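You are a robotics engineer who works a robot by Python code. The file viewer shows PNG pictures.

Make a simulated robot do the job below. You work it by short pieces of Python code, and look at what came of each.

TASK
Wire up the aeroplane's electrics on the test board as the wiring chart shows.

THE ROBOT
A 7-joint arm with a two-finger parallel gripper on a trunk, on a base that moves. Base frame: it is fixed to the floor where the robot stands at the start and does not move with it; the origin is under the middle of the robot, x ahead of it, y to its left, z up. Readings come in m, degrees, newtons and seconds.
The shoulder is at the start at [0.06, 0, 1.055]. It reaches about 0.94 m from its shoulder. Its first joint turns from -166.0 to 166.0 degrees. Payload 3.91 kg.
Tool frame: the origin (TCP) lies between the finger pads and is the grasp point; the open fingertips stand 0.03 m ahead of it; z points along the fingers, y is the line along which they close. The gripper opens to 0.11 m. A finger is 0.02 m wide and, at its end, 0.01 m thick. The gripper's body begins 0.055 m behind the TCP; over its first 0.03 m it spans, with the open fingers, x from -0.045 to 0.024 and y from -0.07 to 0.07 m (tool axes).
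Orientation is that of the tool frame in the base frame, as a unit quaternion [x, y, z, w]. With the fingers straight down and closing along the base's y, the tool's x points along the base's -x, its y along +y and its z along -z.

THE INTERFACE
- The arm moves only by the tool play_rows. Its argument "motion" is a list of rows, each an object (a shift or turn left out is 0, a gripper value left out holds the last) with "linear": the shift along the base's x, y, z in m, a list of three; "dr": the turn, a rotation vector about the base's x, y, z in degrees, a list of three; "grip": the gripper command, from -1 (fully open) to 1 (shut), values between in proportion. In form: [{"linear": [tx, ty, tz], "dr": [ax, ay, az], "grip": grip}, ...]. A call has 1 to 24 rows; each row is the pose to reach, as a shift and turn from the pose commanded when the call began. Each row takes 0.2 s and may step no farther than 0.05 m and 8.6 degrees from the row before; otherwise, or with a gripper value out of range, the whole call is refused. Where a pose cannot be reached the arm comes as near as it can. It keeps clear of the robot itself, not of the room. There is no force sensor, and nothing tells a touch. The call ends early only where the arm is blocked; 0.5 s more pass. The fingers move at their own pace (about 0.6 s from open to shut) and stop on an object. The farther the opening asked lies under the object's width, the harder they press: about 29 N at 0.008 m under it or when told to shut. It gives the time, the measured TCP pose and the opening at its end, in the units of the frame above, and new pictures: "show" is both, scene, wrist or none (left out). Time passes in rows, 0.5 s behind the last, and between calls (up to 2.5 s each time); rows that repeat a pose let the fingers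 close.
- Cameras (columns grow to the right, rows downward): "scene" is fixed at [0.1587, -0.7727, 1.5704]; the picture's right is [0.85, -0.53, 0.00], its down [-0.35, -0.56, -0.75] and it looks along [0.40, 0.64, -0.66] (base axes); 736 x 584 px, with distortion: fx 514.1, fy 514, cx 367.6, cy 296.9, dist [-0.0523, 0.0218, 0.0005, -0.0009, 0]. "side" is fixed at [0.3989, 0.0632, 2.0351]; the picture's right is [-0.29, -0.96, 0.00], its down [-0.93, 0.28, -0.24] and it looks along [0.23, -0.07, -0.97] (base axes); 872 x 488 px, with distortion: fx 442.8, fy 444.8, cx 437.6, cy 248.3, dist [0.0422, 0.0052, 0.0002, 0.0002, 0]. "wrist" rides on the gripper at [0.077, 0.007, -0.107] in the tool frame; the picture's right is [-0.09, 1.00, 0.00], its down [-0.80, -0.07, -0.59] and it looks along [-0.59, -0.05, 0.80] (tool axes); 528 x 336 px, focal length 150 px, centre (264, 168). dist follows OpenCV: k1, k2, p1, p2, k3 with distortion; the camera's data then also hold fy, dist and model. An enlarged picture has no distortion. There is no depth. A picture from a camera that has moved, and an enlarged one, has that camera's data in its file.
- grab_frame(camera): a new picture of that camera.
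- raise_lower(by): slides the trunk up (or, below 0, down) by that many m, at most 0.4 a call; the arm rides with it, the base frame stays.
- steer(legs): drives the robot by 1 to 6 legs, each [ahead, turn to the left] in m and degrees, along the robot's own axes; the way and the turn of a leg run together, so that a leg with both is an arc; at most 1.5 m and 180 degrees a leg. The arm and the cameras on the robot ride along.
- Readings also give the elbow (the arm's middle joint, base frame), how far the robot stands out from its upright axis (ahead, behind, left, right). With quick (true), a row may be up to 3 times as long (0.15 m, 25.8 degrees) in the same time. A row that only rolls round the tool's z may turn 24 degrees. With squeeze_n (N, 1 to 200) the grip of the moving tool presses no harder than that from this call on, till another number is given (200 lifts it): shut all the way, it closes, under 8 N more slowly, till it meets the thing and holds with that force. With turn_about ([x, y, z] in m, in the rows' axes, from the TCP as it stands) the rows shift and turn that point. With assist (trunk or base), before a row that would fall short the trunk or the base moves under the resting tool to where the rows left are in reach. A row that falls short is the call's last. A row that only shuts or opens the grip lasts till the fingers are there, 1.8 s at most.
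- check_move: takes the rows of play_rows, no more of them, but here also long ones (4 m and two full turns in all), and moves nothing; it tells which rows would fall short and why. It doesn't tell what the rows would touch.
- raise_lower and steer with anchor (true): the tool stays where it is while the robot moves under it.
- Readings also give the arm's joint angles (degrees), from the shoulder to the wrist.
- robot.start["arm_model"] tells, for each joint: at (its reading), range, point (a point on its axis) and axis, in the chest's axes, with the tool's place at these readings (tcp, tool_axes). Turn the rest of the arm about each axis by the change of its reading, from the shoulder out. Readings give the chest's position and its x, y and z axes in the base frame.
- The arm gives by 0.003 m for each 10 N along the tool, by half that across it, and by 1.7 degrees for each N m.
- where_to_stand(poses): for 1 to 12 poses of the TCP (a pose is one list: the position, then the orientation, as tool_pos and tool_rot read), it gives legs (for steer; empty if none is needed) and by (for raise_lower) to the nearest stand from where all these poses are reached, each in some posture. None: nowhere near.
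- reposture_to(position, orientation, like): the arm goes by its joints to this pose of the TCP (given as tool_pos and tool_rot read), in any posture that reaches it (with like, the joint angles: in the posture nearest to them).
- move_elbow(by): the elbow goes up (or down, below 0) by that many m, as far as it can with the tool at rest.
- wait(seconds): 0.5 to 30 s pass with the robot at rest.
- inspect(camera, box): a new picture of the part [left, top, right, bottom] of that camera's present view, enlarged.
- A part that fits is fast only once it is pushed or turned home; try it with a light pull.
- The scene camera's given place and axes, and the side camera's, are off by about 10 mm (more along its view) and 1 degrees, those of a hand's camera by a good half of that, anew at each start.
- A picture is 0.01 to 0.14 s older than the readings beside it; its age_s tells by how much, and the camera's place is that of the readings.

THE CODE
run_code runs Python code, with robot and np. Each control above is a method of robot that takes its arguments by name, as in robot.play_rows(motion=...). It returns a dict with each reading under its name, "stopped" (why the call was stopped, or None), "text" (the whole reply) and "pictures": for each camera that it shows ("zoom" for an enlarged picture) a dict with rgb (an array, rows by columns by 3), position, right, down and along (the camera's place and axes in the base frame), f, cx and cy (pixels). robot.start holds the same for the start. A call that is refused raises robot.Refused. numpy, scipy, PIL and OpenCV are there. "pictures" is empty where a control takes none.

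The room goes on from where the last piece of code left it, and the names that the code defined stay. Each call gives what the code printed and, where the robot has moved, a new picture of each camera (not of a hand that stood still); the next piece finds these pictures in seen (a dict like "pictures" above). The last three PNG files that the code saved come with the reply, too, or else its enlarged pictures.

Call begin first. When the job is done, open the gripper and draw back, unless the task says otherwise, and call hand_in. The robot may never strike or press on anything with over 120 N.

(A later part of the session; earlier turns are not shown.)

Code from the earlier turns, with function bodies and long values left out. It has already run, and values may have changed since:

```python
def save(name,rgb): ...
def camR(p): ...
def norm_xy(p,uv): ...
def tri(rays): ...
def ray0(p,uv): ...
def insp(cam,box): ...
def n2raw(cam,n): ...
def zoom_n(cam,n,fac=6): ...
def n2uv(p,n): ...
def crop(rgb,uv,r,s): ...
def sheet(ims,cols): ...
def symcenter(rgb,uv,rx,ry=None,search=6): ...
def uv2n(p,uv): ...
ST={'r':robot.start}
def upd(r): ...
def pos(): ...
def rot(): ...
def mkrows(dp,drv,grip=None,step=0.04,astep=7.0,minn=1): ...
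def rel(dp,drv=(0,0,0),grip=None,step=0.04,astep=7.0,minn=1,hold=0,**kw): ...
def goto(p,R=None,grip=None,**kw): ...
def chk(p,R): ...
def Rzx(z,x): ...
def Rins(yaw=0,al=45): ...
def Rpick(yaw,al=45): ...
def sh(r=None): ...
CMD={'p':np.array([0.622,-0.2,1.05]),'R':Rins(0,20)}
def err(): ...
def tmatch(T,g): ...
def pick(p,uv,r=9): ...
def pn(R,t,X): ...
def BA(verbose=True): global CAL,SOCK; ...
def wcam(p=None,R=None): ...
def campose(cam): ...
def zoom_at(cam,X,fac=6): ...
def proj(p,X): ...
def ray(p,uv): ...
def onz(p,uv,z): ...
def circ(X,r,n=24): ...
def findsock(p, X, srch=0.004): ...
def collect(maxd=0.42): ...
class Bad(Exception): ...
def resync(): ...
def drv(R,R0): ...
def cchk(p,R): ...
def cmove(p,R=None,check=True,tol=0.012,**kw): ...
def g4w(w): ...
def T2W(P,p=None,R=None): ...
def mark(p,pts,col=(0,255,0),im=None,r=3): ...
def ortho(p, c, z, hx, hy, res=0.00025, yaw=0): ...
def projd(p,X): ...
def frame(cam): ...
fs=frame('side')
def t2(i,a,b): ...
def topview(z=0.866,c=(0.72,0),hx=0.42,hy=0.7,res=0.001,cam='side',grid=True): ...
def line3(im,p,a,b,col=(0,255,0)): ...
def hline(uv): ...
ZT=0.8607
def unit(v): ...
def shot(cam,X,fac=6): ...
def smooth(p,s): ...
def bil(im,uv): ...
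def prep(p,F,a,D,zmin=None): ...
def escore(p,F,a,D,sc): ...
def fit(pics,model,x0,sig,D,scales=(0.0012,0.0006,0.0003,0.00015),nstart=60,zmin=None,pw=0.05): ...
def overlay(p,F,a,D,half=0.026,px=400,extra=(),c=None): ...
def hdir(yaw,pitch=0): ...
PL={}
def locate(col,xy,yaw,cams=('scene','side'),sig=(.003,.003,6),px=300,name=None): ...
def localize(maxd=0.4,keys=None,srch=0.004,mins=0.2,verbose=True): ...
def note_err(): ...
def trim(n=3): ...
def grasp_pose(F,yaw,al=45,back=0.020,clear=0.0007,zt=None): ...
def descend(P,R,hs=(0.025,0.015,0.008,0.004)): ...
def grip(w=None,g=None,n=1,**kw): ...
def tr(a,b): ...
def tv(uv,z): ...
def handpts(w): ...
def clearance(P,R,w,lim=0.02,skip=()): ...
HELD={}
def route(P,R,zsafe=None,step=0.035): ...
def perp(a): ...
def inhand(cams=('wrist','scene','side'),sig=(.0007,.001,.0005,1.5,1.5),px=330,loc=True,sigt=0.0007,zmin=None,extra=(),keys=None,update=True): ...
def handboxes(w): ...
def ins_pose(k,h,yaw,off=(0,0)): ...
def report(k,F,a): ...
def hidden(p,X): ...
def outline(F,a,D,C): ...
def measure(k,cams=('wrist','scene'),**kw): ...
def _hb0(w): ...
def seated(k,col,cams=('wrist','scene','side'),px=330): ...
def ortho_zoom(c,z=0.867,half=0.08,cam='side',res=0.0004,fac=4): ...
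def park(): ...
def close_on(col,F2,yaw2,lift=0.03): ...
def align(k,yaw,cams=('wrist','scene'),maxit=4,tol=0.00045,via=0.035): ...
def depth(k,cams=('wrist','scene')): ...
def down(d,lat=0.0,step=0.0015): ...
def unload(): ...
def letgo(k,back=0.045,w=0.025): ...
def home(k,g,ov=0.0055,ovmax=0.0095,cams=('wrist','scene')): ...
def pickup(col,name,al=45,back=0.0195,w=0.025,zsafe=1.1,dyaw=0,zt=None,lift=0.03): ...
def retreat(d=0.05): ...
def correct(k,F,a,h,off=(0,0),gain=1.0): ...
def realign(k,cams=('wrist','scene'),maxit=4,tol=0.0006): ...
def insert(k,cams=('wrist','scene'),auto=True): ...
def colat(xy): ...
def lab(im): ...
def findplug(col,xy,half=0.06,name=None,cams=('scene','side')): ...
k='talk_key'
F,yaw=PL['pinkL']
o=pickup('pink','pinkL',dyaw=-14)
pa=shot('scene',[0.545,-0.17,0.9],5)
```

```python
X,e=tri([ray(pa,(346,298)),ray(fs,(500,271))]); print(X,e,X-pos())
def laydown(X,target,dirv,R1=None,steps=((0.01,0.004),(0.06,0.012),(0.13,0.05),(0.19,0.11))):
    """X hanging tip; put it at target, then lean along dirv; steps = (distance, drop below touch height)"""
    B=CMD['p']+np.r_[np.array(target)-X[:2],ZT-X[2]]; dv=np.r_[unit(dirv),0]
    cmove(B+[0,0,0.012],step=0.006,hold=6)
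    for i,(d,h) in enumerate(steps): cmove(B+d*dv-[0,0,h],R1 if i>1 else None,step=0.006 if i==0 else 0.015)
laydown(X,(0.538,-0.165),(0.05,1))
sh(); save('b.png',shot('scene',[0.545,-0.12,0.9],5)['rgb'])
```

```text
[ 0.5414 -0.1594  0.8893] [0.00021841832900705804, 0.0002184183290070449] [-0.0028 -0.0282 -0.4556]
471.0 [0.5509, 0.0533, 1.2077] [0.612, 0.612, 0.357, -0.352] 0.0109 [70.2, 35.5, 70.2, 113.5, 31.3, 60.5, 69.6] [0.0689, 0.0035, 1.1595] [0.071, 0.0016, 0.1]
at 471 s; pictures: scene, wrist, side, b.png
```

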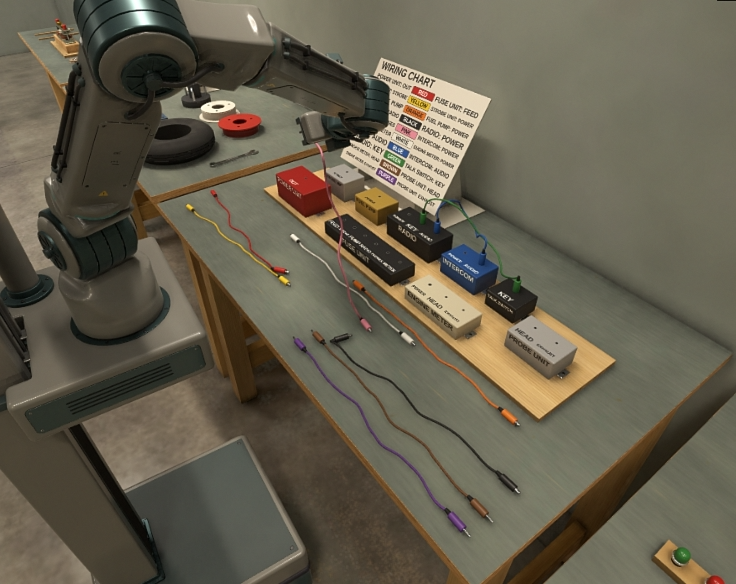

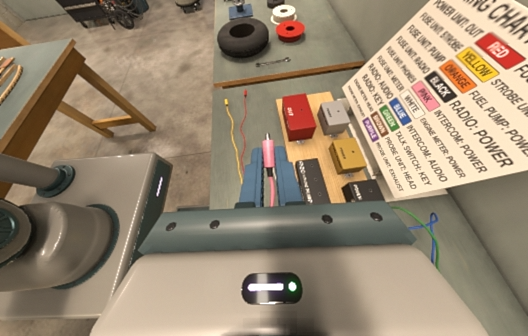

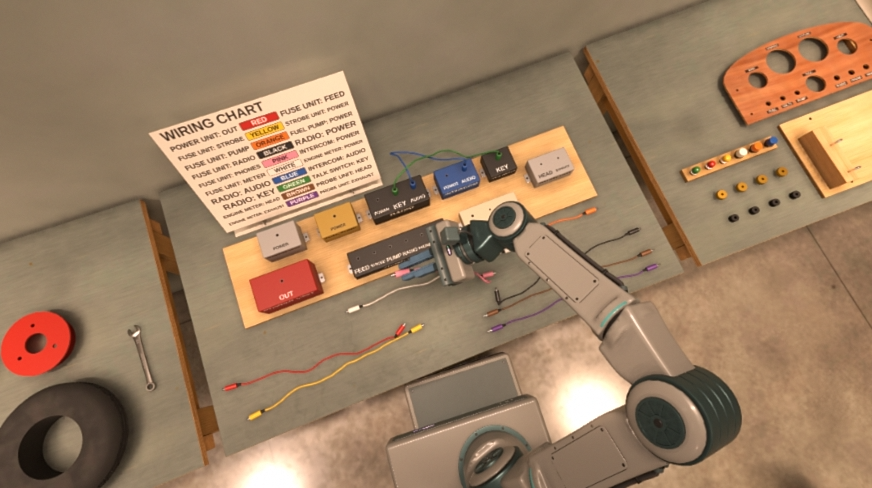

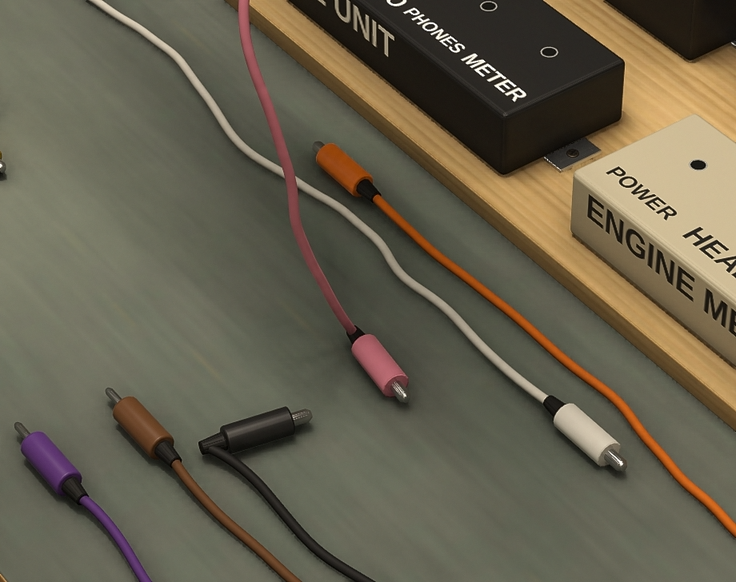

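```python
k='ic_power'
cmove([0.62,0.04,1.13],Rpick(110,70),step=0.025)
cmove([0.70,-0.03,1.08],Rins(-40,25),step=0.025)
cmove([0.76,-0.08,1.01],Rins(-10,45),step=0.025); sh()
o=align(k,-10,via=0.02); save('a.png',sheet(o,2)); sh()
```

```text
477.9 [0.7595, -0.0804, 1.0115] [0.079, 0.921, -0.032, 0.379] 0.0109 [27.8, 42.5, 27.1, 108.0, -132.8, 20.0, 123.6] [0.069, 0.0044, 1.1585] [0.071, 0.0016, 0.1]
clear {'finger/ic': 7.4}
loc 3 true-reading mm [0.2 2.2 0.2] deg [-0.07 -0.05 -0.15] res 0.1
inhand d(mm,deg) [ 0.09 -0.2  -0.  ] [ 1.85 -0.14] score 9.7
tip-socket mm [-0.54  0.06  9.66] tilt deg [-1.63 -0.02]
loc 3 true-reading mm [-0.4 -0.2  0.2] deg [-0.01 -0.02 -0.01] res 0.2
inhand d(mm,deg) [ 0.26 -0.24  0.06] [ 2.06 -0.23] score 9.1
tip-socket mm [-1.1  -1.21  2.16] tilt deg [-0.47  0.21]
loc 3 true-reading mm [-0.3  0.3  0.1] deg [ 0.05  0.02 -0.02] res 0.2
inhand d(mm,deg) [ 0.13 -0.15  0.01] [ 1.97 -0.17] score 8.9
tip-socket mm [-0.28 -0.43  2.54] tilt deg [0.08 0.01]
loc 3 true-reading mm [-0.3  0.3  0.1] deg [ 0.05  0.02 -0.02] res 0.2
inhand d(mm,deg) [ 0.17 -0.17  0.03] [ 2.03 -0.22] score 9.0
tip-socket mm [-0.35 -0.38  2.54] tilt deg [ 0.01 -0.02]
485.3 [0.8002, -0.0945, 0.9693] [0.078, 0.913, -0.039, 0.399] 0.0109 [27.7, 51.8, 27.3, 99.6, -138.9, 22.5, 125.0] [0.0697, 0.005, 1.159] [0.071, 0.0016, 0.1]
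at 485 s; pictures: scene, wrist, side, a.png
```

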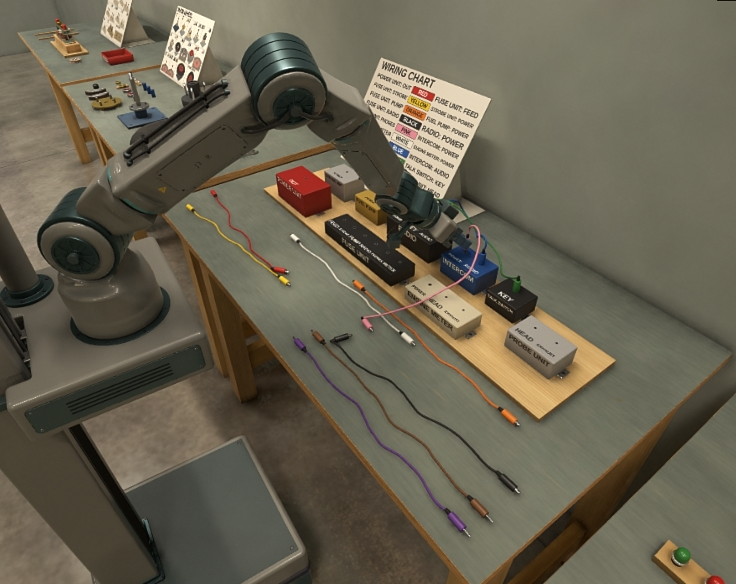

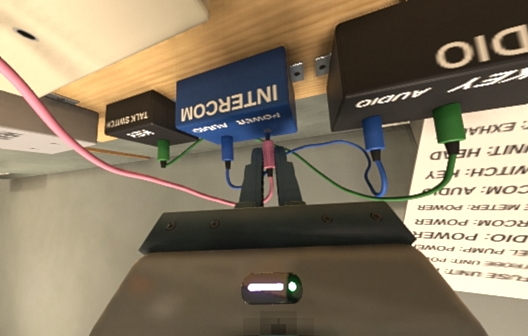

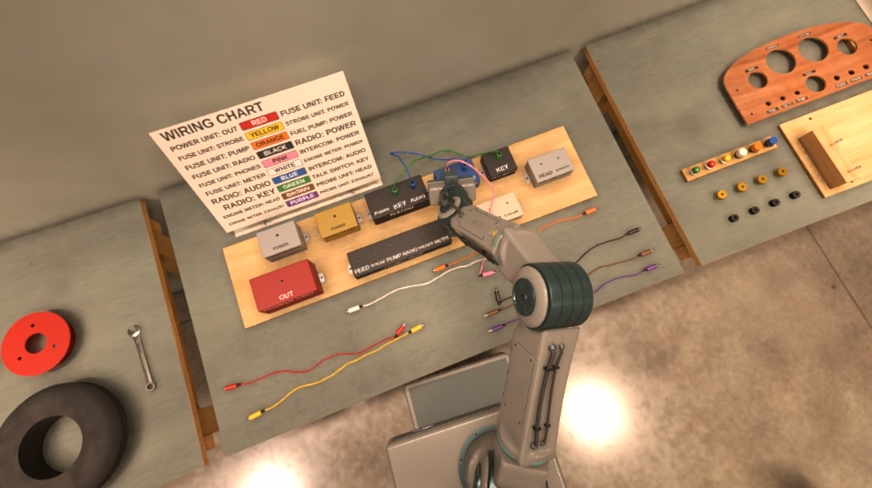

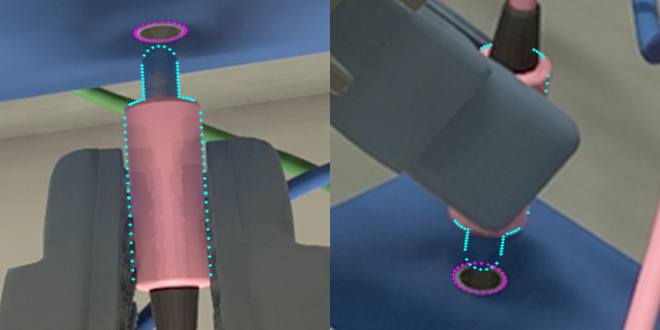

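```python
g,o=insert(k); save('a.png',sheet(o,4))
```

```text
loc 2 true-reading mm [ 0.2  0.3 -0.2] deg [-0.01 -0.01 -0.02] res 0.0
inhand d(mm,deg) [-0.17  0.03 -0.01] [0.1  0.03] score 8.1
  shoulder above face mm 6.31 lateral [0.1 0.2] err [-1.1 -1.7  2.3]
  entered mm 3.2 of 5.5
loc 3 true-reading mm [-0.  -1.2 -0.7] deg [-0.07  0.04  0.  ] res 0.6
inhand d(mm,deg) [ 0.18 -0.68 -0.05] [-0.12  0.02] score 5.2
  shoulder above face mm -0.14 lateral [ 0.5 -0.3] err [-1.9 -0.5  7.8]
loc 2 true-reading mm [-0.4 -0.7 -0.2] deg [ 0.03  0.01 -0.02] res 0.0
inhand d(mm,deg) [-0.19  0.04 -0.06] [ 0.03 -0.01] score 5.2
  shoulder above face mm -0.35 lateral [0.8 0. ] err [-2.2 -0.4  9.6]
SEATED ic_power pink shoulder above face mm -0.31 xy [ 0.17 -0.05] tilt [-1.1 -0. ] score 15.4
at 496 s; pictures: scene, wrist, side, a.png
```

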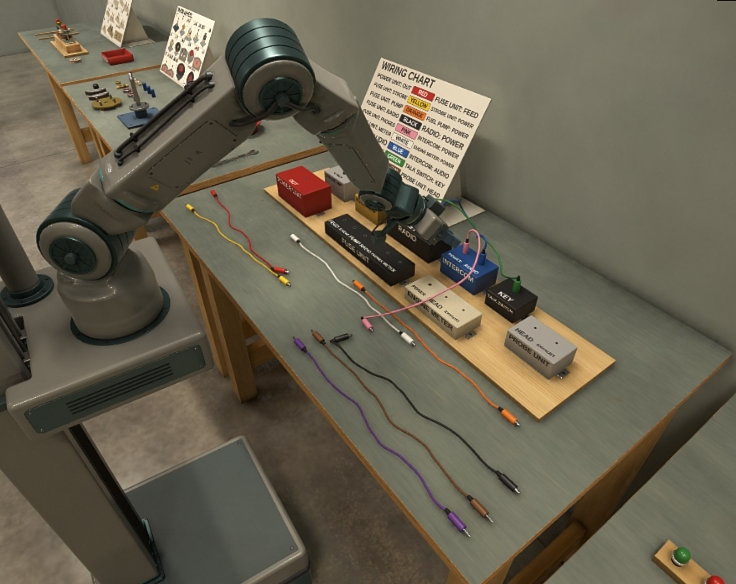

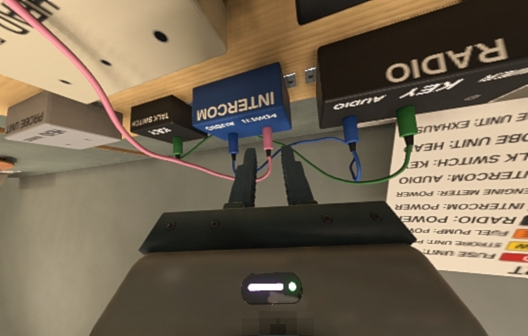

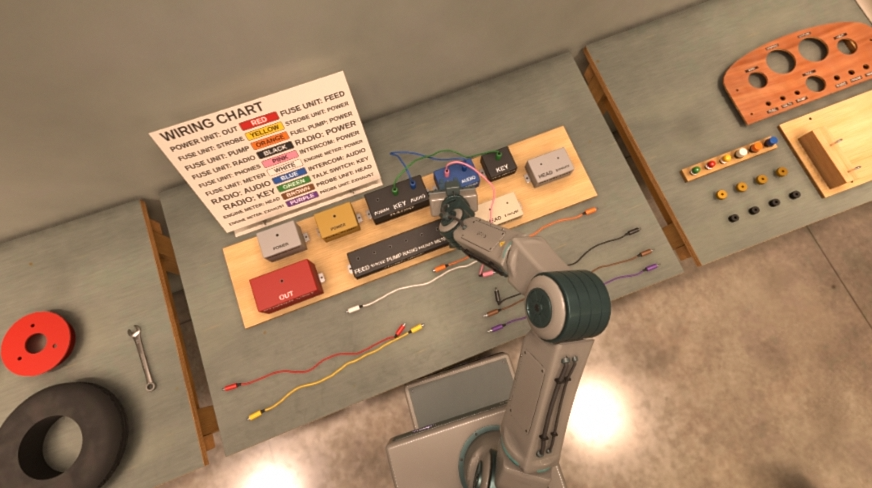

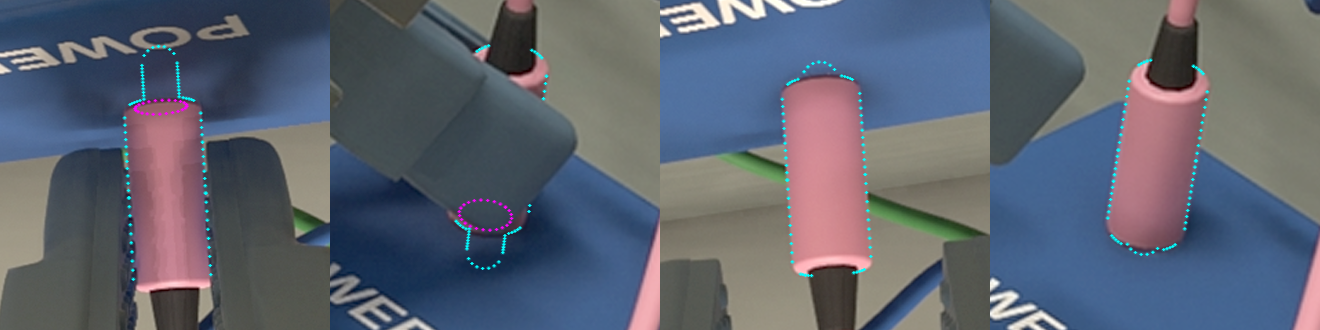

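```python
def home(k,g,ov=0.0055,ovmax=0.0095,cams=('wrist','scene')):
    lat=0.25*ov; down(g+0.0004+ov,lat); g,o=depth(k,cams)
    while g>0.00005 and ov<ovmax-1e-4:
        down(0.002,0.0005,step=0.001); ov+=0.002; lat+=0.0005; g,o=depth(k,cams)
    if ov<ovmax-1e-4: down(0.001,0.0003,step=0.001); ov+=0.001; lat+=0.0003
    HELD['ov']=(ov-max(g+0.0004,0),lat); return g,o
PARK=(np.array([0.38,-0.36,1.26]),Rins(-20,5))
def park():
    if CMD['p'][2]<1.12: cmove([CMD['p'][0],CMD['p'][1],1.14],step=0.03)
    j=ST['r']['joint angles']
    try: cmove(*PARK)
    except Bad as e:
        print('park:',str(e)[:120]); cmove([min(CMD['p'][0],0.55),CMD['p'][1],1.25])
        upd(robot.reposture_to(position=list(map(float,PARK[0])),orientation=list(map(float,PARK[1].as_quat())),like=[30,5,-20,110,0,62,0])); resync()
    j=ST['r']['joint angles']
    if abs(j[4])>70 or abs(j[2])>50 or j[5]<0:
        upd(robot.reposture_to(position=list(map(float,PARK[0])),orientation=list(map(float,PARK[1].as_quat())),like=[30,5,-20,110,0,62,0])); resync()
    print('parked',ST['r']['joint angles'])
retreat(); park()
o=findplug('pink',(0.545,-0.135)); save('a.png',sheet(o+[ortho_zoom((0.56,-0.13))],3))
```

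```text
parked [64.5, 6.9, 8.4, 100.4, 2.2, 69.0, -36.9]
pink [ 0.5465 -0.1439  0.8667] -93.1 15.1
at 504 s; pictures: scene, wrist, side, a.png
```

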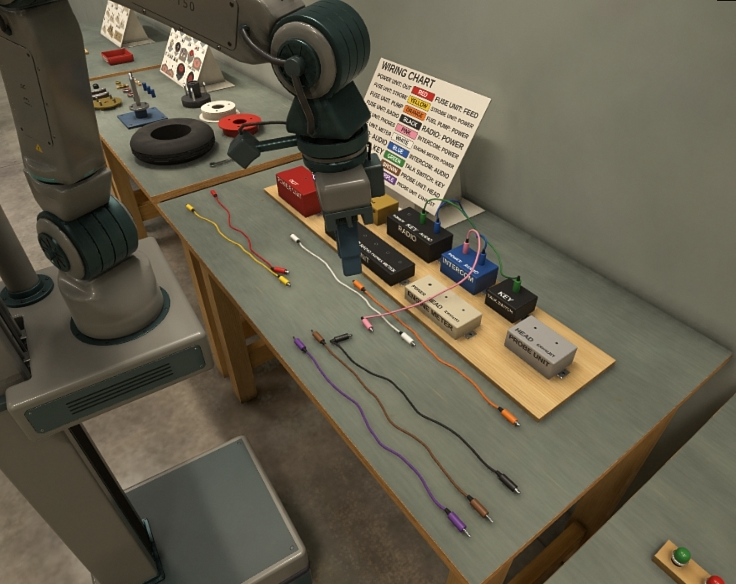

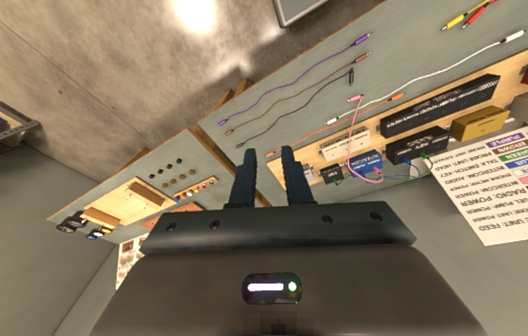

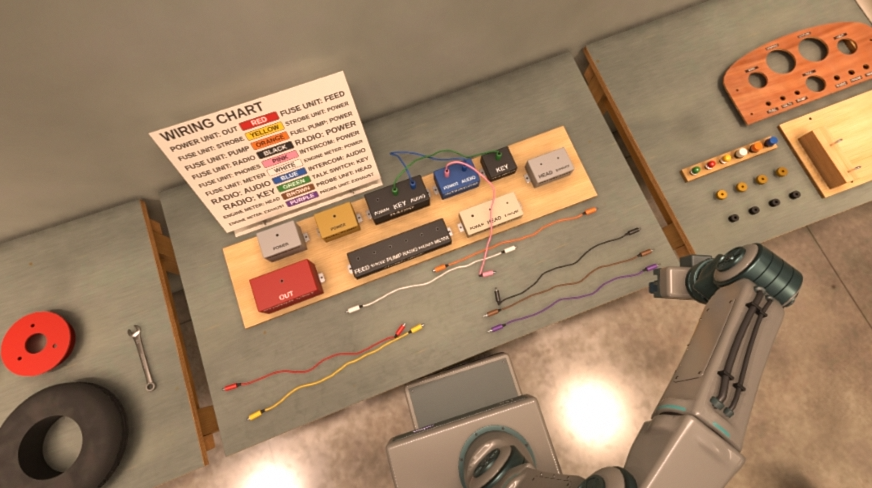

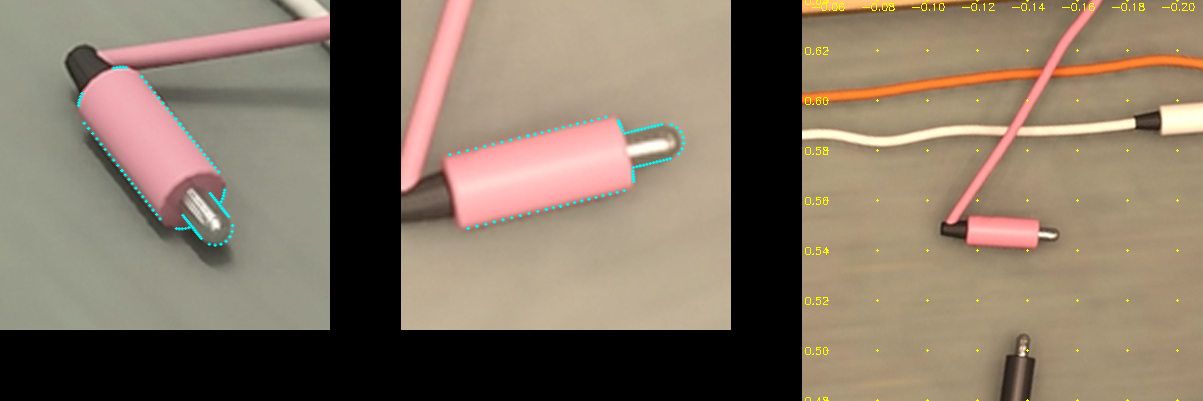

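```python
def pickup(col,name,al=45,back=0.0195,w=0.025,zsafe=1.1,dyaw=0,zt=None,lift=0.03,slant=0.0):
    F,yaw=PL[name]; G=F-back*hdir(yaw); yaw2=yaw+dyaw; F2=G+back*hdir(yaw2)
    P,R=grasp_pose(F2,yaw2,al,back,zt=zt); hv=hdir(yaw2)*slant
    c=clearance(P,R,w); print('clear',c)
    if min(c.values())<0: raise Bad('clearance')
    grip(w=w); route(P+[0,0,0.06]+0.02*hv,R,zsafe); cmove(P+[0,0,0.045]+0.02*hv,R,hold=2); cmove(P+[0,0,0.035]+0.02*hv,R,hold=3,minn=2); note_err(); trim(1)
    Fw,yw,o=locate(col,F,yaw,cams=['wrist'],name='tmp',sig=(.002,.002,3),px=330); dv=Fw-F; print('wrist-fixed',(dv*1000).round(1))
    if np.linalg.norm(dv)>0.004: save('a.png',o[0]); raise Bad('plug not where expected')
    for i,h in enumerate((0.02,0.011,0.004)):
        cmove(P+[0,0,h]+h*hv,R,hold=3,minn=2); note_err(); trim(i+1 if i<2 else 3)
    cmove(P,R,hold=3,minn=2); print(err())
    if w>0.022: grip(w=0.018)
    close_on(col,F2,yaw2,lift)
    return o+inhand(cams=('wrist','scene'),sig=(.0006,.002,.0005,1,1),update=True)[2]
o=pickup('pink','pink',back=0.0185,w=0.021,slant=0.8); sh()
k='f_phones'
cmove([0.57,-0.09,1.04],Rpick(-100,60),step=0.025)
cmove([0.63,-0.03,1.10],Rins(30,20),step=0.025)
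cmove([0.66,0.01,1.02],Rins(0,45),step=0.025,hold=2); sh()
save('a.png',sheet(o,3)); save('b.png',shot('scene',[0.74,-0.03,1.0],3)['rgb'])
```

```text
clear {'finger/table': 0.7}
pink [ 0.5474 -0.1435  0.8667] -93.4 6.3
wrist-fixed [0.9 0.4 0. ]
(array([-1. , -0.5, -0.9]), array([0.29, 0.14, 0.06]))
width 0.0107 (array([-1. , -0.4, -0.8]), array([0.29, 0.14, 0.06]))
loc 3 true-reading mm [-1.6 -1.  -0.6] deg [-0.02  0.01 -0.03] res 0.1
inhand d(mm,deg) [ 0.16 -2.67  0.02] [0.1  0.75] score 11.0
518.6 [0.5481, -0.1127, 0.9208] [-0.637, 0.671, -0.261, -0.277] 0.0107 [12.1, 48.0, 18.6, 118.9, -78.1, 60.4, -16.1] [0.0695, 0.0055, 1.1584] [0.071, 0.0016, 0.1]
524.2 [0.6597, 0.0099, 1.0198] [0.001, 0.922, -0.003, 0.386] 0.0107 [2.0, 29.0, 3.4, 128.8, 5.6, -23.3, -5.7] [0.0701, 0.0049, 1.1596] [0.071, 0.0016, 0.1]
at 524 s; pictures: scene, wrist, side, a.png, b.png
```

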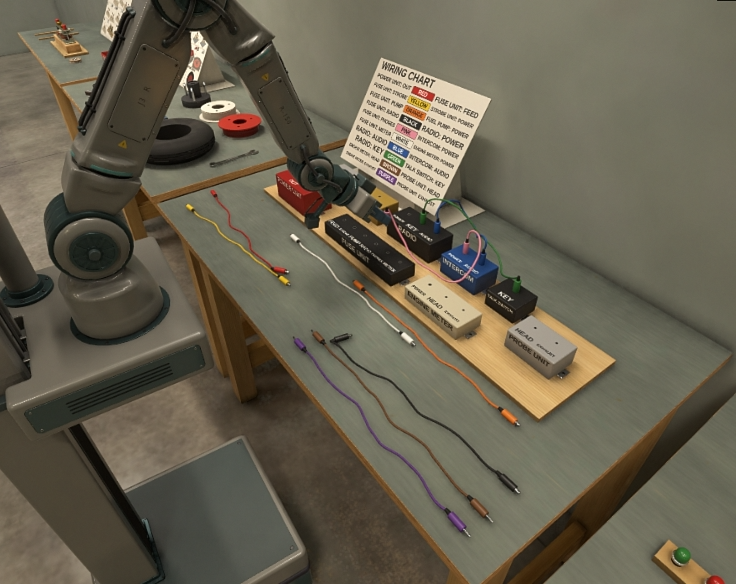

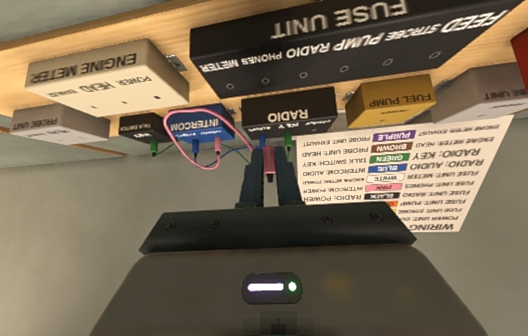

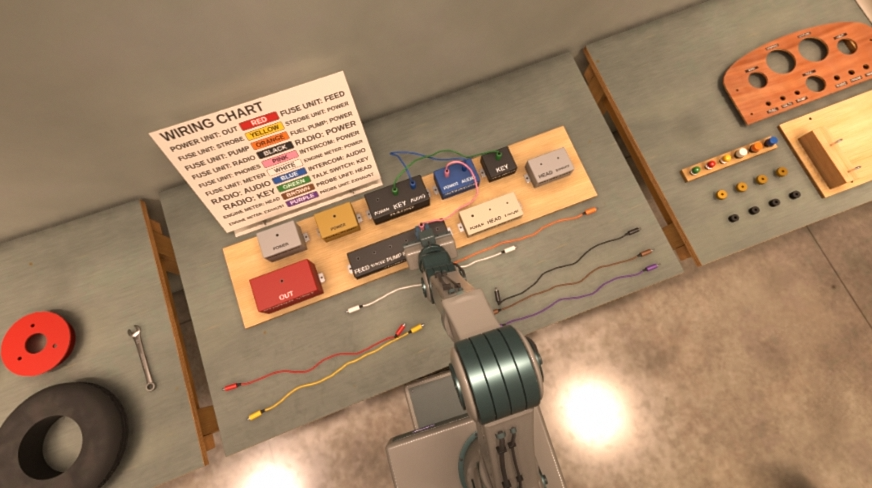

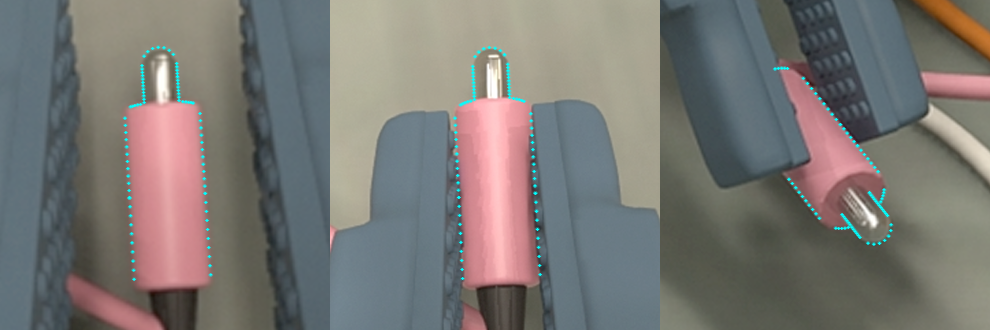

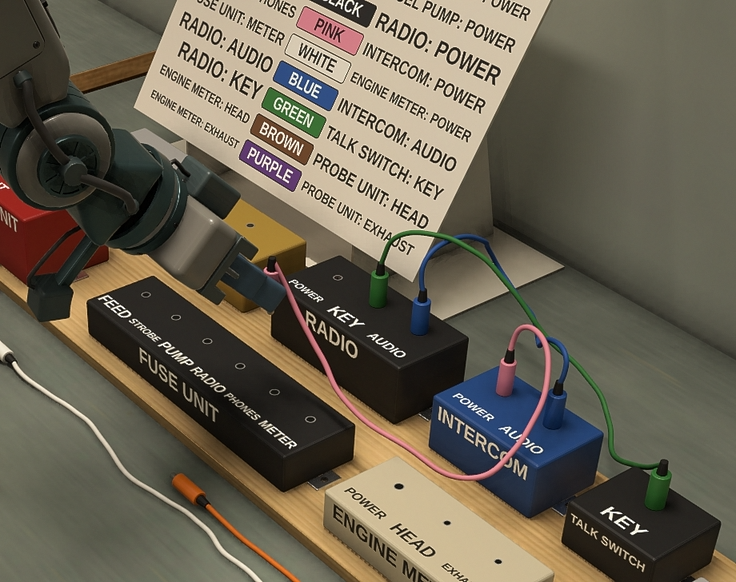

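```python
cmove([0.72,0.025,0.985],Rins(-5,45),step=0.015)
o=align(k,-5,via=0.016); save('a.png',sheet(o,2)); sh()
```

```text
clear {'finger/fuse': 1.3}
loc 8 true-reading mm [-0.4  0.4 -0.8] deg [-0.11 -0.   -0.1 ] res 0.2
inhand d(mm,deg) [-0.1  -0.02 -0.15] [ 0.3  -0.23] score 7.5
tip-socket mm [-1.16 -0.18 10.42] tilt deg [-0.56 -0.14]
loc 8 true-reading mm [-1.5 -1.2  0.5] deg [-0.1  -0.   -0.11] res 0.2
inhand d(mm,deg) [-0.22  0.04 -0.14] [-0.09 -0.22] score 7.8
tip-socket mm [-0.62 -0.39  3.34] tilt deg [-0.03 -0.15]
loc 9 true-reading mm [ 0.8 -1.2 -1.2] deg [ 0.01  0.   -0.07] res 0.3
inhand d(mm,deg) [-0.34 -0.05 -0.17] [ 0.22 -0.22] score 8.0
tip-socket mm [-0.76 -0.21  1.86] tilt deg [-0.34 -0.12]
loc 9 true-reading mm [0.2 0.4 0.4] deg [-0.01 -0.    0.09] res 0.3
inhand d(mm,deg) [-0.35  0.07 -0.16] [ 0.77 -0.27] score 8.1
tip-socket mm [-0.31  0.02  1.69] tilt deg [-0.15  0.02]
533.3 [0.6659, 0.0128, 0.9482] [0.037, 0.921, -0.02, 0.388] 0.0107 [-4.8, 40.2, -1.9, 126.6, 9.8, -32.4, -2.1] [0.0702, 0.0051, 1.159] [0.071, 0.0016, 0.1]
at 533 s; pictures: scene, wrist, side, a.png
```

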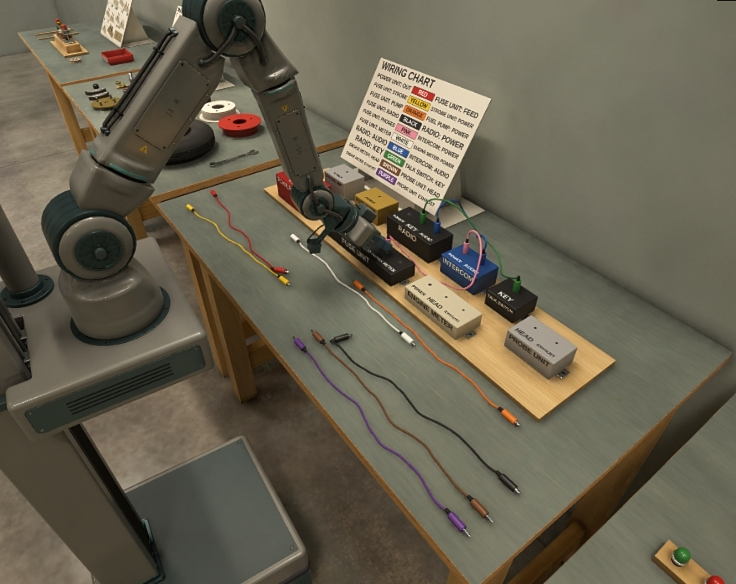

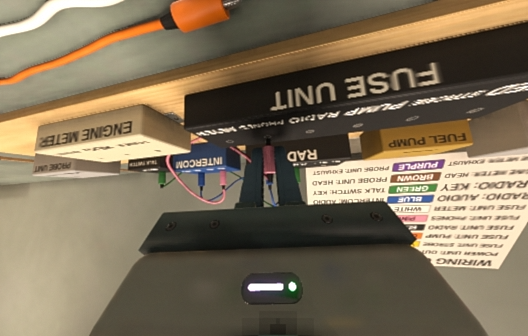

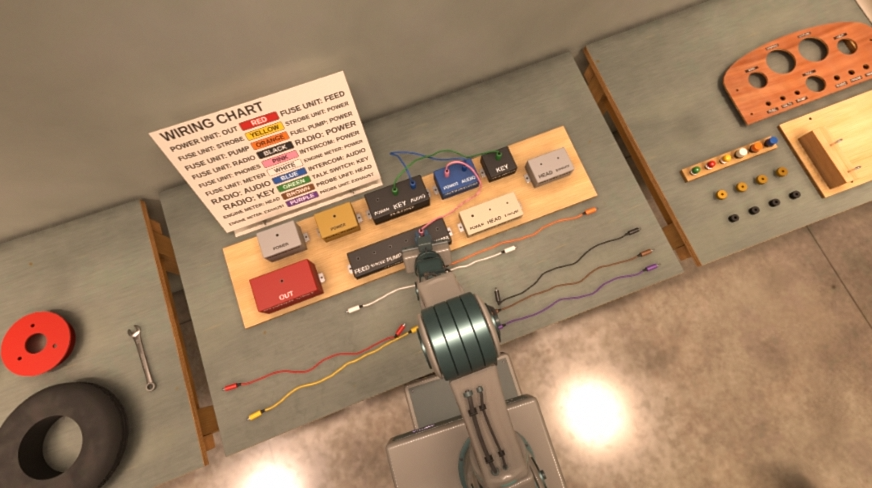

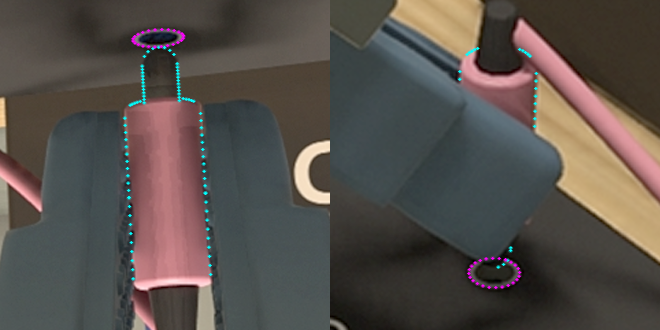

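```python
def regrip(dz,w=0.019):
    unload(); grip(w=w); cmove(CMD['p']+[0,0,dz],step=0.003,hold=3); wd=grip(g=1,n=3); HELD['F']=HELD['F']+dz*HELD['a']; return wd
g,o=insert(k,auto=False)
if g<0.003:
    print(regrip(0.004)); g,o=depth(k); g,o=home(k,g,ov=0.005); unload()
    print('pull'); cmove(CMD['p']+[0,0,0.003]-0.0005*hdir(HELD['yaw']),step=0.001,hold=3); g,o2=depth(k)
    cmove(CMD['p']+[0,0,-0.003]+0.0005*hdir(HELD['yaw']),step=0.001,hold=2); g,o3=depth(k)
    save('a.png',sheet(o+o2,4))
```

```text
inhand d(mm,deg) [-0.6  -0.42  0.  ] [ 0.1  -0.21] score 7.1
  shoulder above face mm 5.16 lateral [-1.6 -0. ] err [-3.9 -0.1  2.1]
  entered mm 4.3 of 5.5
loc 8 true-reading mm [ 0.6 -0.2 -0. ] deg [0.07 0.   0.03] res 0.3
inhand d(mm,deg) [ 0.1  -1.12  0.02] [-0.17 -0.2 ] score 6.5
  shoulder above face mm 0.54 lateral [-0.1  0. ] err [-4.1  0.2  7.7]
loc 8 true-reading mm [ 0.6 -0.2  0.1] deg [-0.08 -0.01  0.04] res 0.3
inhand d(mm,deg) [ 0.03 -1.12 -0.02] [-0.12 -0.13] score 6.6
  shoulder above face mm 0.31 lateral [ 0.4 -0.1] err [-4.4  0.1  9.2]
loc 8 true-reading mm [ 0.6 -0.2  0. ] deg [ 0.02 -0.    0.05] res 0.4
inhand d(mm,deg) [-0.11 -1.11  0.  ] [-0.05 -0.08] score 6.7
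  shoulder above face mm 0.26 lateral [ 0.6 -0.1] err [-4.8  0.1 11.2]
0.0103
loc 7 true-reading mm [-0.3 -0.4 -1. ] deg [-0.1  -0.   -0.15] res 0.5
inhand d(mm,deg) [-0.03 -2.78  0.04] [-0.13  0.07] score 5.8
  shoulder above face mm 0.03 lateral [ 0.1 -0.3] err [-1.7 -0.1  3. ]
loc 5 true-reading mm [-0.2 -0.5 -0.9] deg [0.06 0.01 0.02] res 0.1
inhand d(mm,deg) [-0.06 -2.71 -0.01] [-0.12 -0.09] score 5.9
  shoulder above face mm -0.19 lateral [ 0.2 -0.1] err [-3.4  0.3  8. ]
pull
loc 6 true-reading mm [-0.3 -0.4 -1.1] deg [-0.1  -0.   -0.19] res 0.4
inhand d(mm,deg) [-0.05 -2.79 -0.01] [-0.12 -0.1 ] score 6.0
  shoulder above face mm -0.06 lateral [ 0.2 -0.1] err [-1.5  0.2  1.6]
loc 6 true-reading mm [-0.2 -0.5 -1. ] deg [-0.    0.    0.03] res 0.1
inhand d(mm,deg) [-0.03 -2.88  0.02] [-0.06 -0.14] score 6.8
  shoulder above face mm 0.03 lateral [ 0.2 -0.1] err [-2.2  0.3  4.5]
at 551 s; pictures: scene, wrist, side, a.png
```

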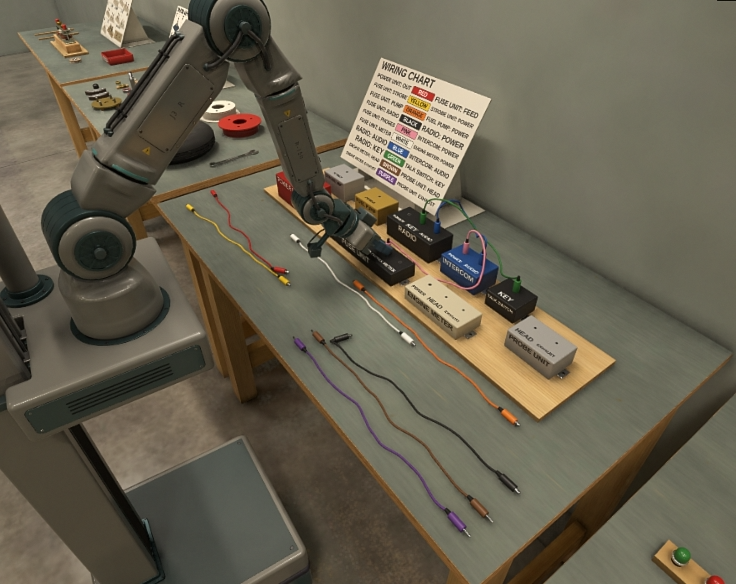

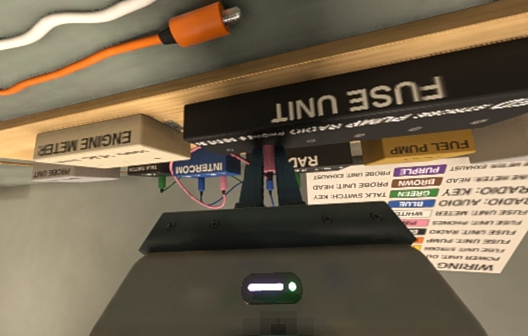

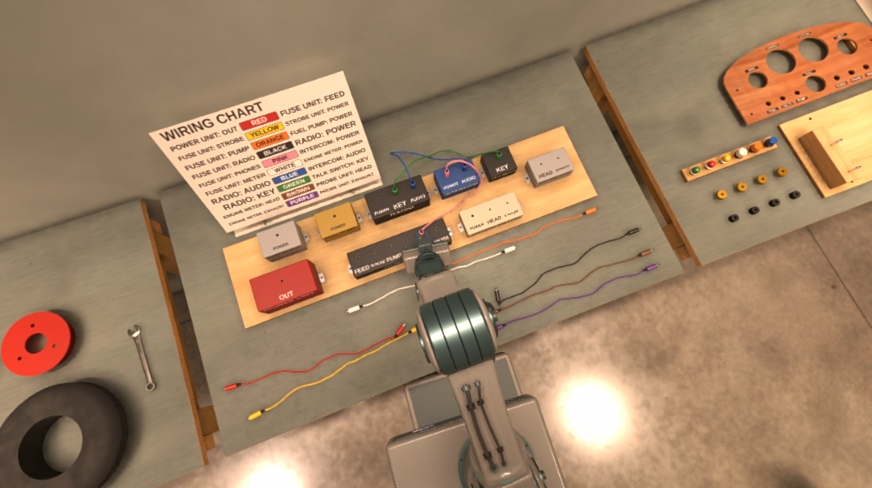

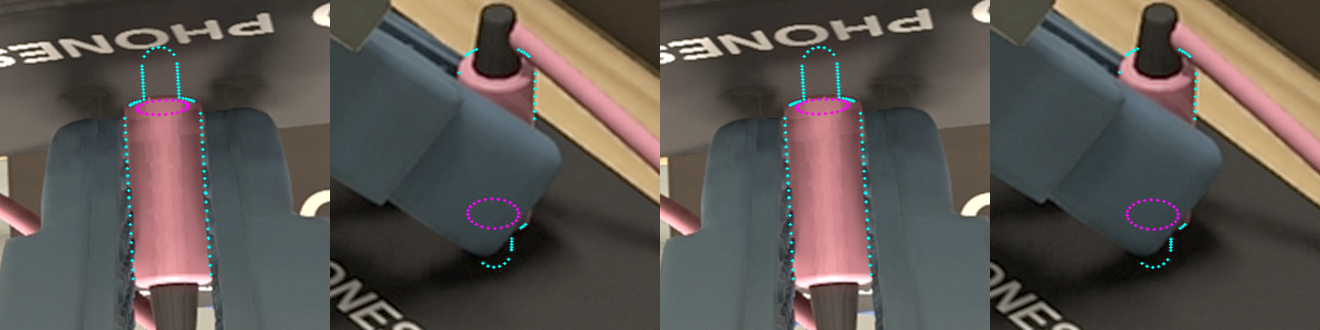

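```python
HELD['ov']=(0.0045,0.0008)
o=letgo(k); p=shot('wrist',SOCK[k],6); q=shot('scene',SOCK[k],6)
save('a.png',sheet(o+[crop(p['rgb'],proj(p,SOCK[k]),55,3),crop(q['rgb'],proj(q,SOCK[k]),41,4)],4))
```

```text
SEATED f_phones pink shoulder above face mm -0.15 xy [0.   0.06] tilt [-0.7 -0.1] score 15.6
at 554 s; pictures: scene, wrist, side, a.png
```

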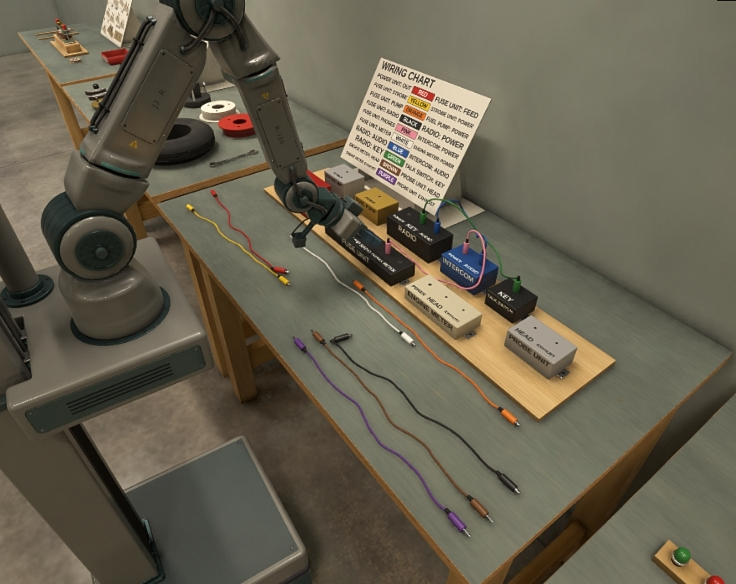

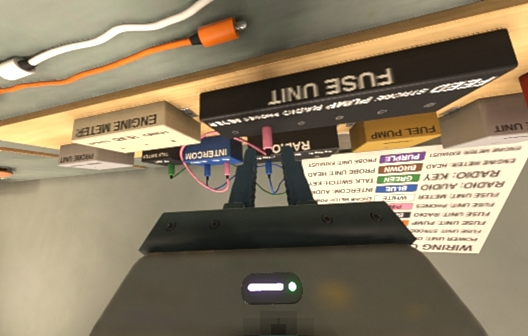

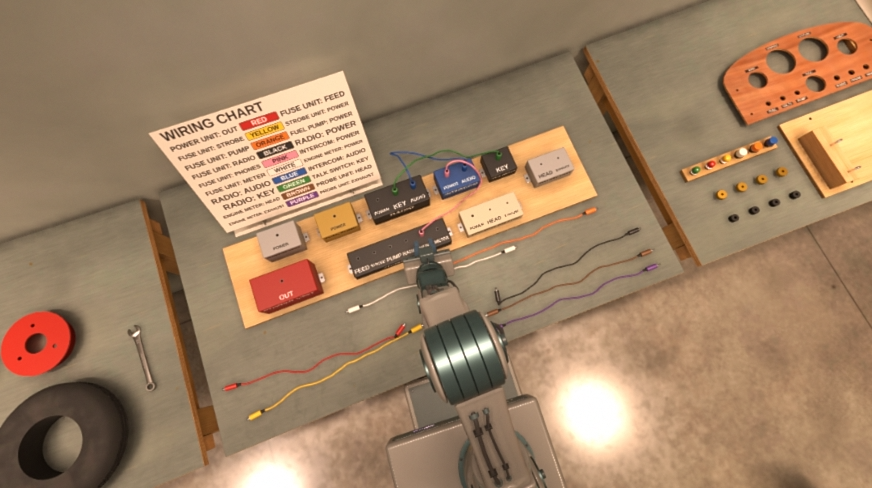

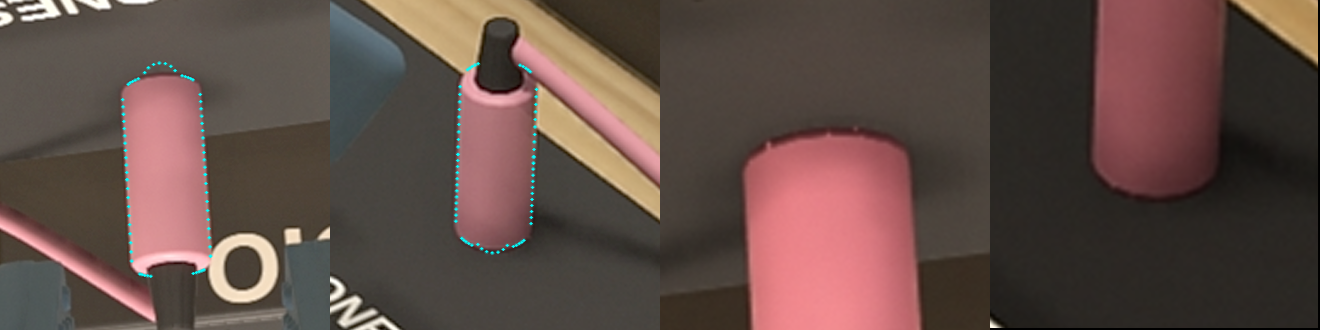

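```python
retreat(0.04); park()
o=locate('black',(0.5455,-0.557),-85,name='blackR',px=330,cams=['scene'])[2]
o+=pickup('black','blackR')
cmove([0.535,-0.46,1.05],Rpick(-85,42),step=0.025)
cmove([0.51,-0.36,1.18],Rpick(-85,36),step=0.025)
cmove([0.485,-0.24,1.28],Rpick(-85,32),step=0.02)
cmove([0.48,-0.17,1.38],Rpick(-85,30),step=0.015)
cmove([0.53,-0.02,1.38],step=0.012)
cmove([0.53,-0.02,1.345],step=0.01); upd(robot.wait(seconds=8)); sh()
pa=shot('scene',[0.53,0.01,0.9],5); save('a.png',sheet(o,4)); save('b.png',pa['rgb'])
```

```text
parked [56.3, 6.7, -0.7, 100.6, 3.3, 68.6, -38.3]
black [ 0.5428 -0.558   0.8667] -84.8 4.2
clear {'finger/table': 0.7}
black [ 0.5456 -0.5572  0.8667] -84.3 6.7
wrist-fixed [2.8 0.8 0. ]
(array([-1.1, -0.4,  0.5]), array([-0.11,  0.03, -0.09]))
width 0.0104 (array([-0.8, -0.6, -0.3]), array([-0.11,  0.03, -0.09]))
inhand d(mm,deg) [-0.53 -1.46 -0.53] [-0.28  0.43] score 8.2
601.4 [0.5284, -0.0205, 1.3463] [0.64, -0.584, 0.368, 0.338] 0.0104 [-3.9, 5.5, 19.1, 105.1, -57.4, 95.0, -63.3] [0.0696, 0.0049, 1.1594] [0.071, 0.0016, 0.1]
at 601 s; pictures: scene, wrist, side, a.png, b.png
```

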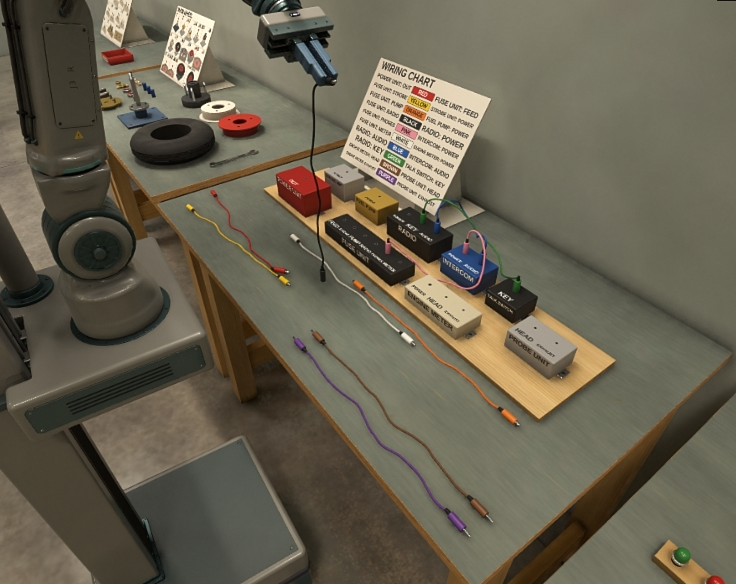

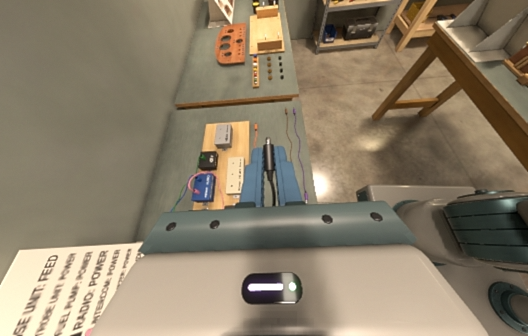

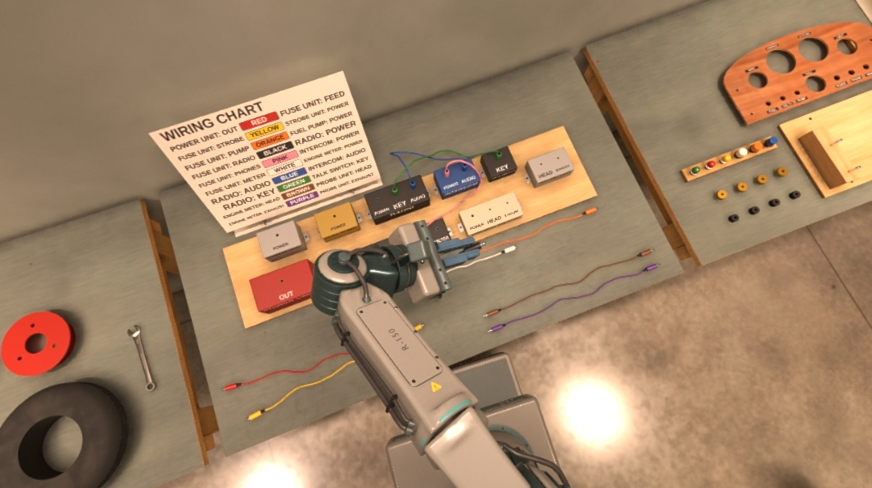

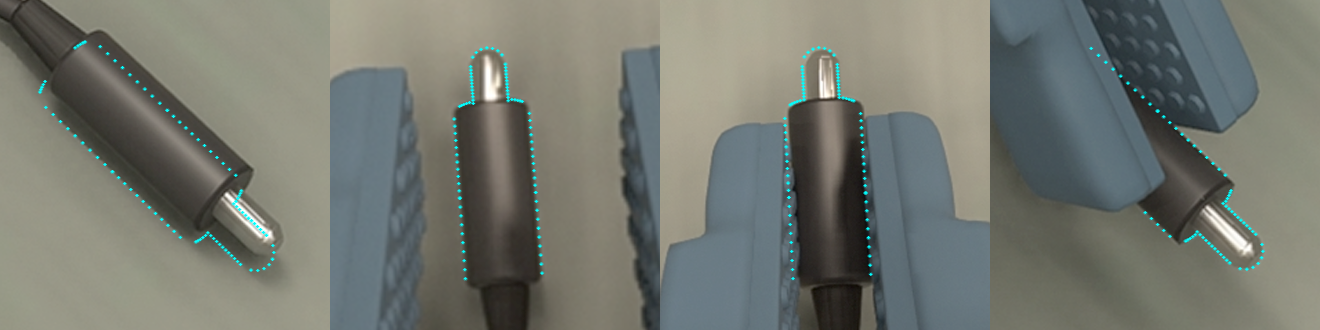

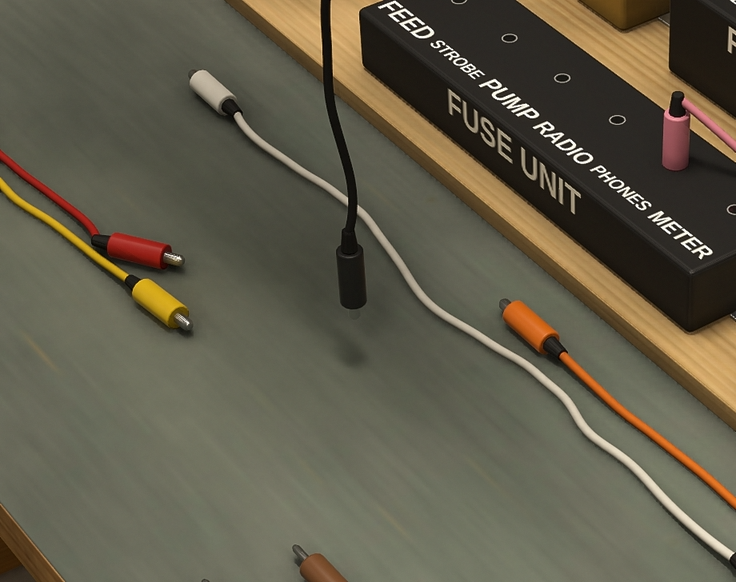

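```python
X=onz(pa,(354,319),0.890); print(X)
laydown(X,(0.522,0.015),(0.03,1))
k='radio_power'
cmove([0.62,0.17,1.13],Rpick(-110,70),step=0.025)
cmove([0.70,0.13,1.08],Rins(35,25),step=0.025)
cmove([0.75,0.10,1.015],Rins(-5,45),step=0.025); sh()
o=align(k,-5,via=0.02); save('a.png',sheet(o,2)); sh()
```

```text
[0.521 0.008 0.89 ]
615.1 [0.751, 0.0991, 1.0169] [0.039, 0.924, -0.018, 0.381] 0.0109 [-32.9, 41.3, -26.2, 108.4, 0.0, -9.0, 24.3] [0.0697, 0.005, 1.1594] [0.071, 0.0016, 0.1]
clear {'finger/radio': 3.7, 'finger/plug radio_key': 19.9}
loc 2 true-reading mm [-1.   0.   0.6] deg [0.02 0.01 0.  ] res 0.0
inhand d(mm,deg) [ 0.73 -0.11  0.23] [-1.04  0.79] score 12.0
tip-socket mm [-0.92  0.35  8.91] tilt deg [1.22 0.87]
loc 1 true-reading mm [ 0.4 -0.4  0.2] deg [ 0.   -0.   -0.01] res 0.0
inhand d(mm,deg) [ 1.01 -0.33  0.09] [-1.08  1.07] score 11.1
tip-socket mm [-0.91 -0.53  1.84] tilt deg [-0.34  0.13]
loc 1 true-reading mm [ 0.5 -0.6  0.2] deg [-0.   -0.   -0.01] res 0.0
inhand d(mm,deg) [ 0.96 -0.28  0.31] [-0.84  0.47] score 10.8
tip-socket mm [-0.83 -1.05  1.66] tilt deg [-0.64 -0.44]
loc 1 true-reading mm [-0.1  0.5  0.7] deg [ 0.01 -0.    0.  ] res 0.0
inhand d(mm,deg) [ 1.07 -0.38  0.18] [-0.62  0.85] score 11.2
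tip-socket mm [-0.81  0.86  2.25] tilt deg [0.06 0.19]
622.0 [0.7855, 0.099, 0.9708] [0.036, 0.926, -0.025, 0.375] 0.0109 [-29.6, 49.5, -24.0, 100.2, 0.3, -8.1, 24.5] [0.0697, 0.005, 1.1593] [0.071, 0.0016, 0.1]
at 622 s; pictures: scene, wrist, side, a.png
```

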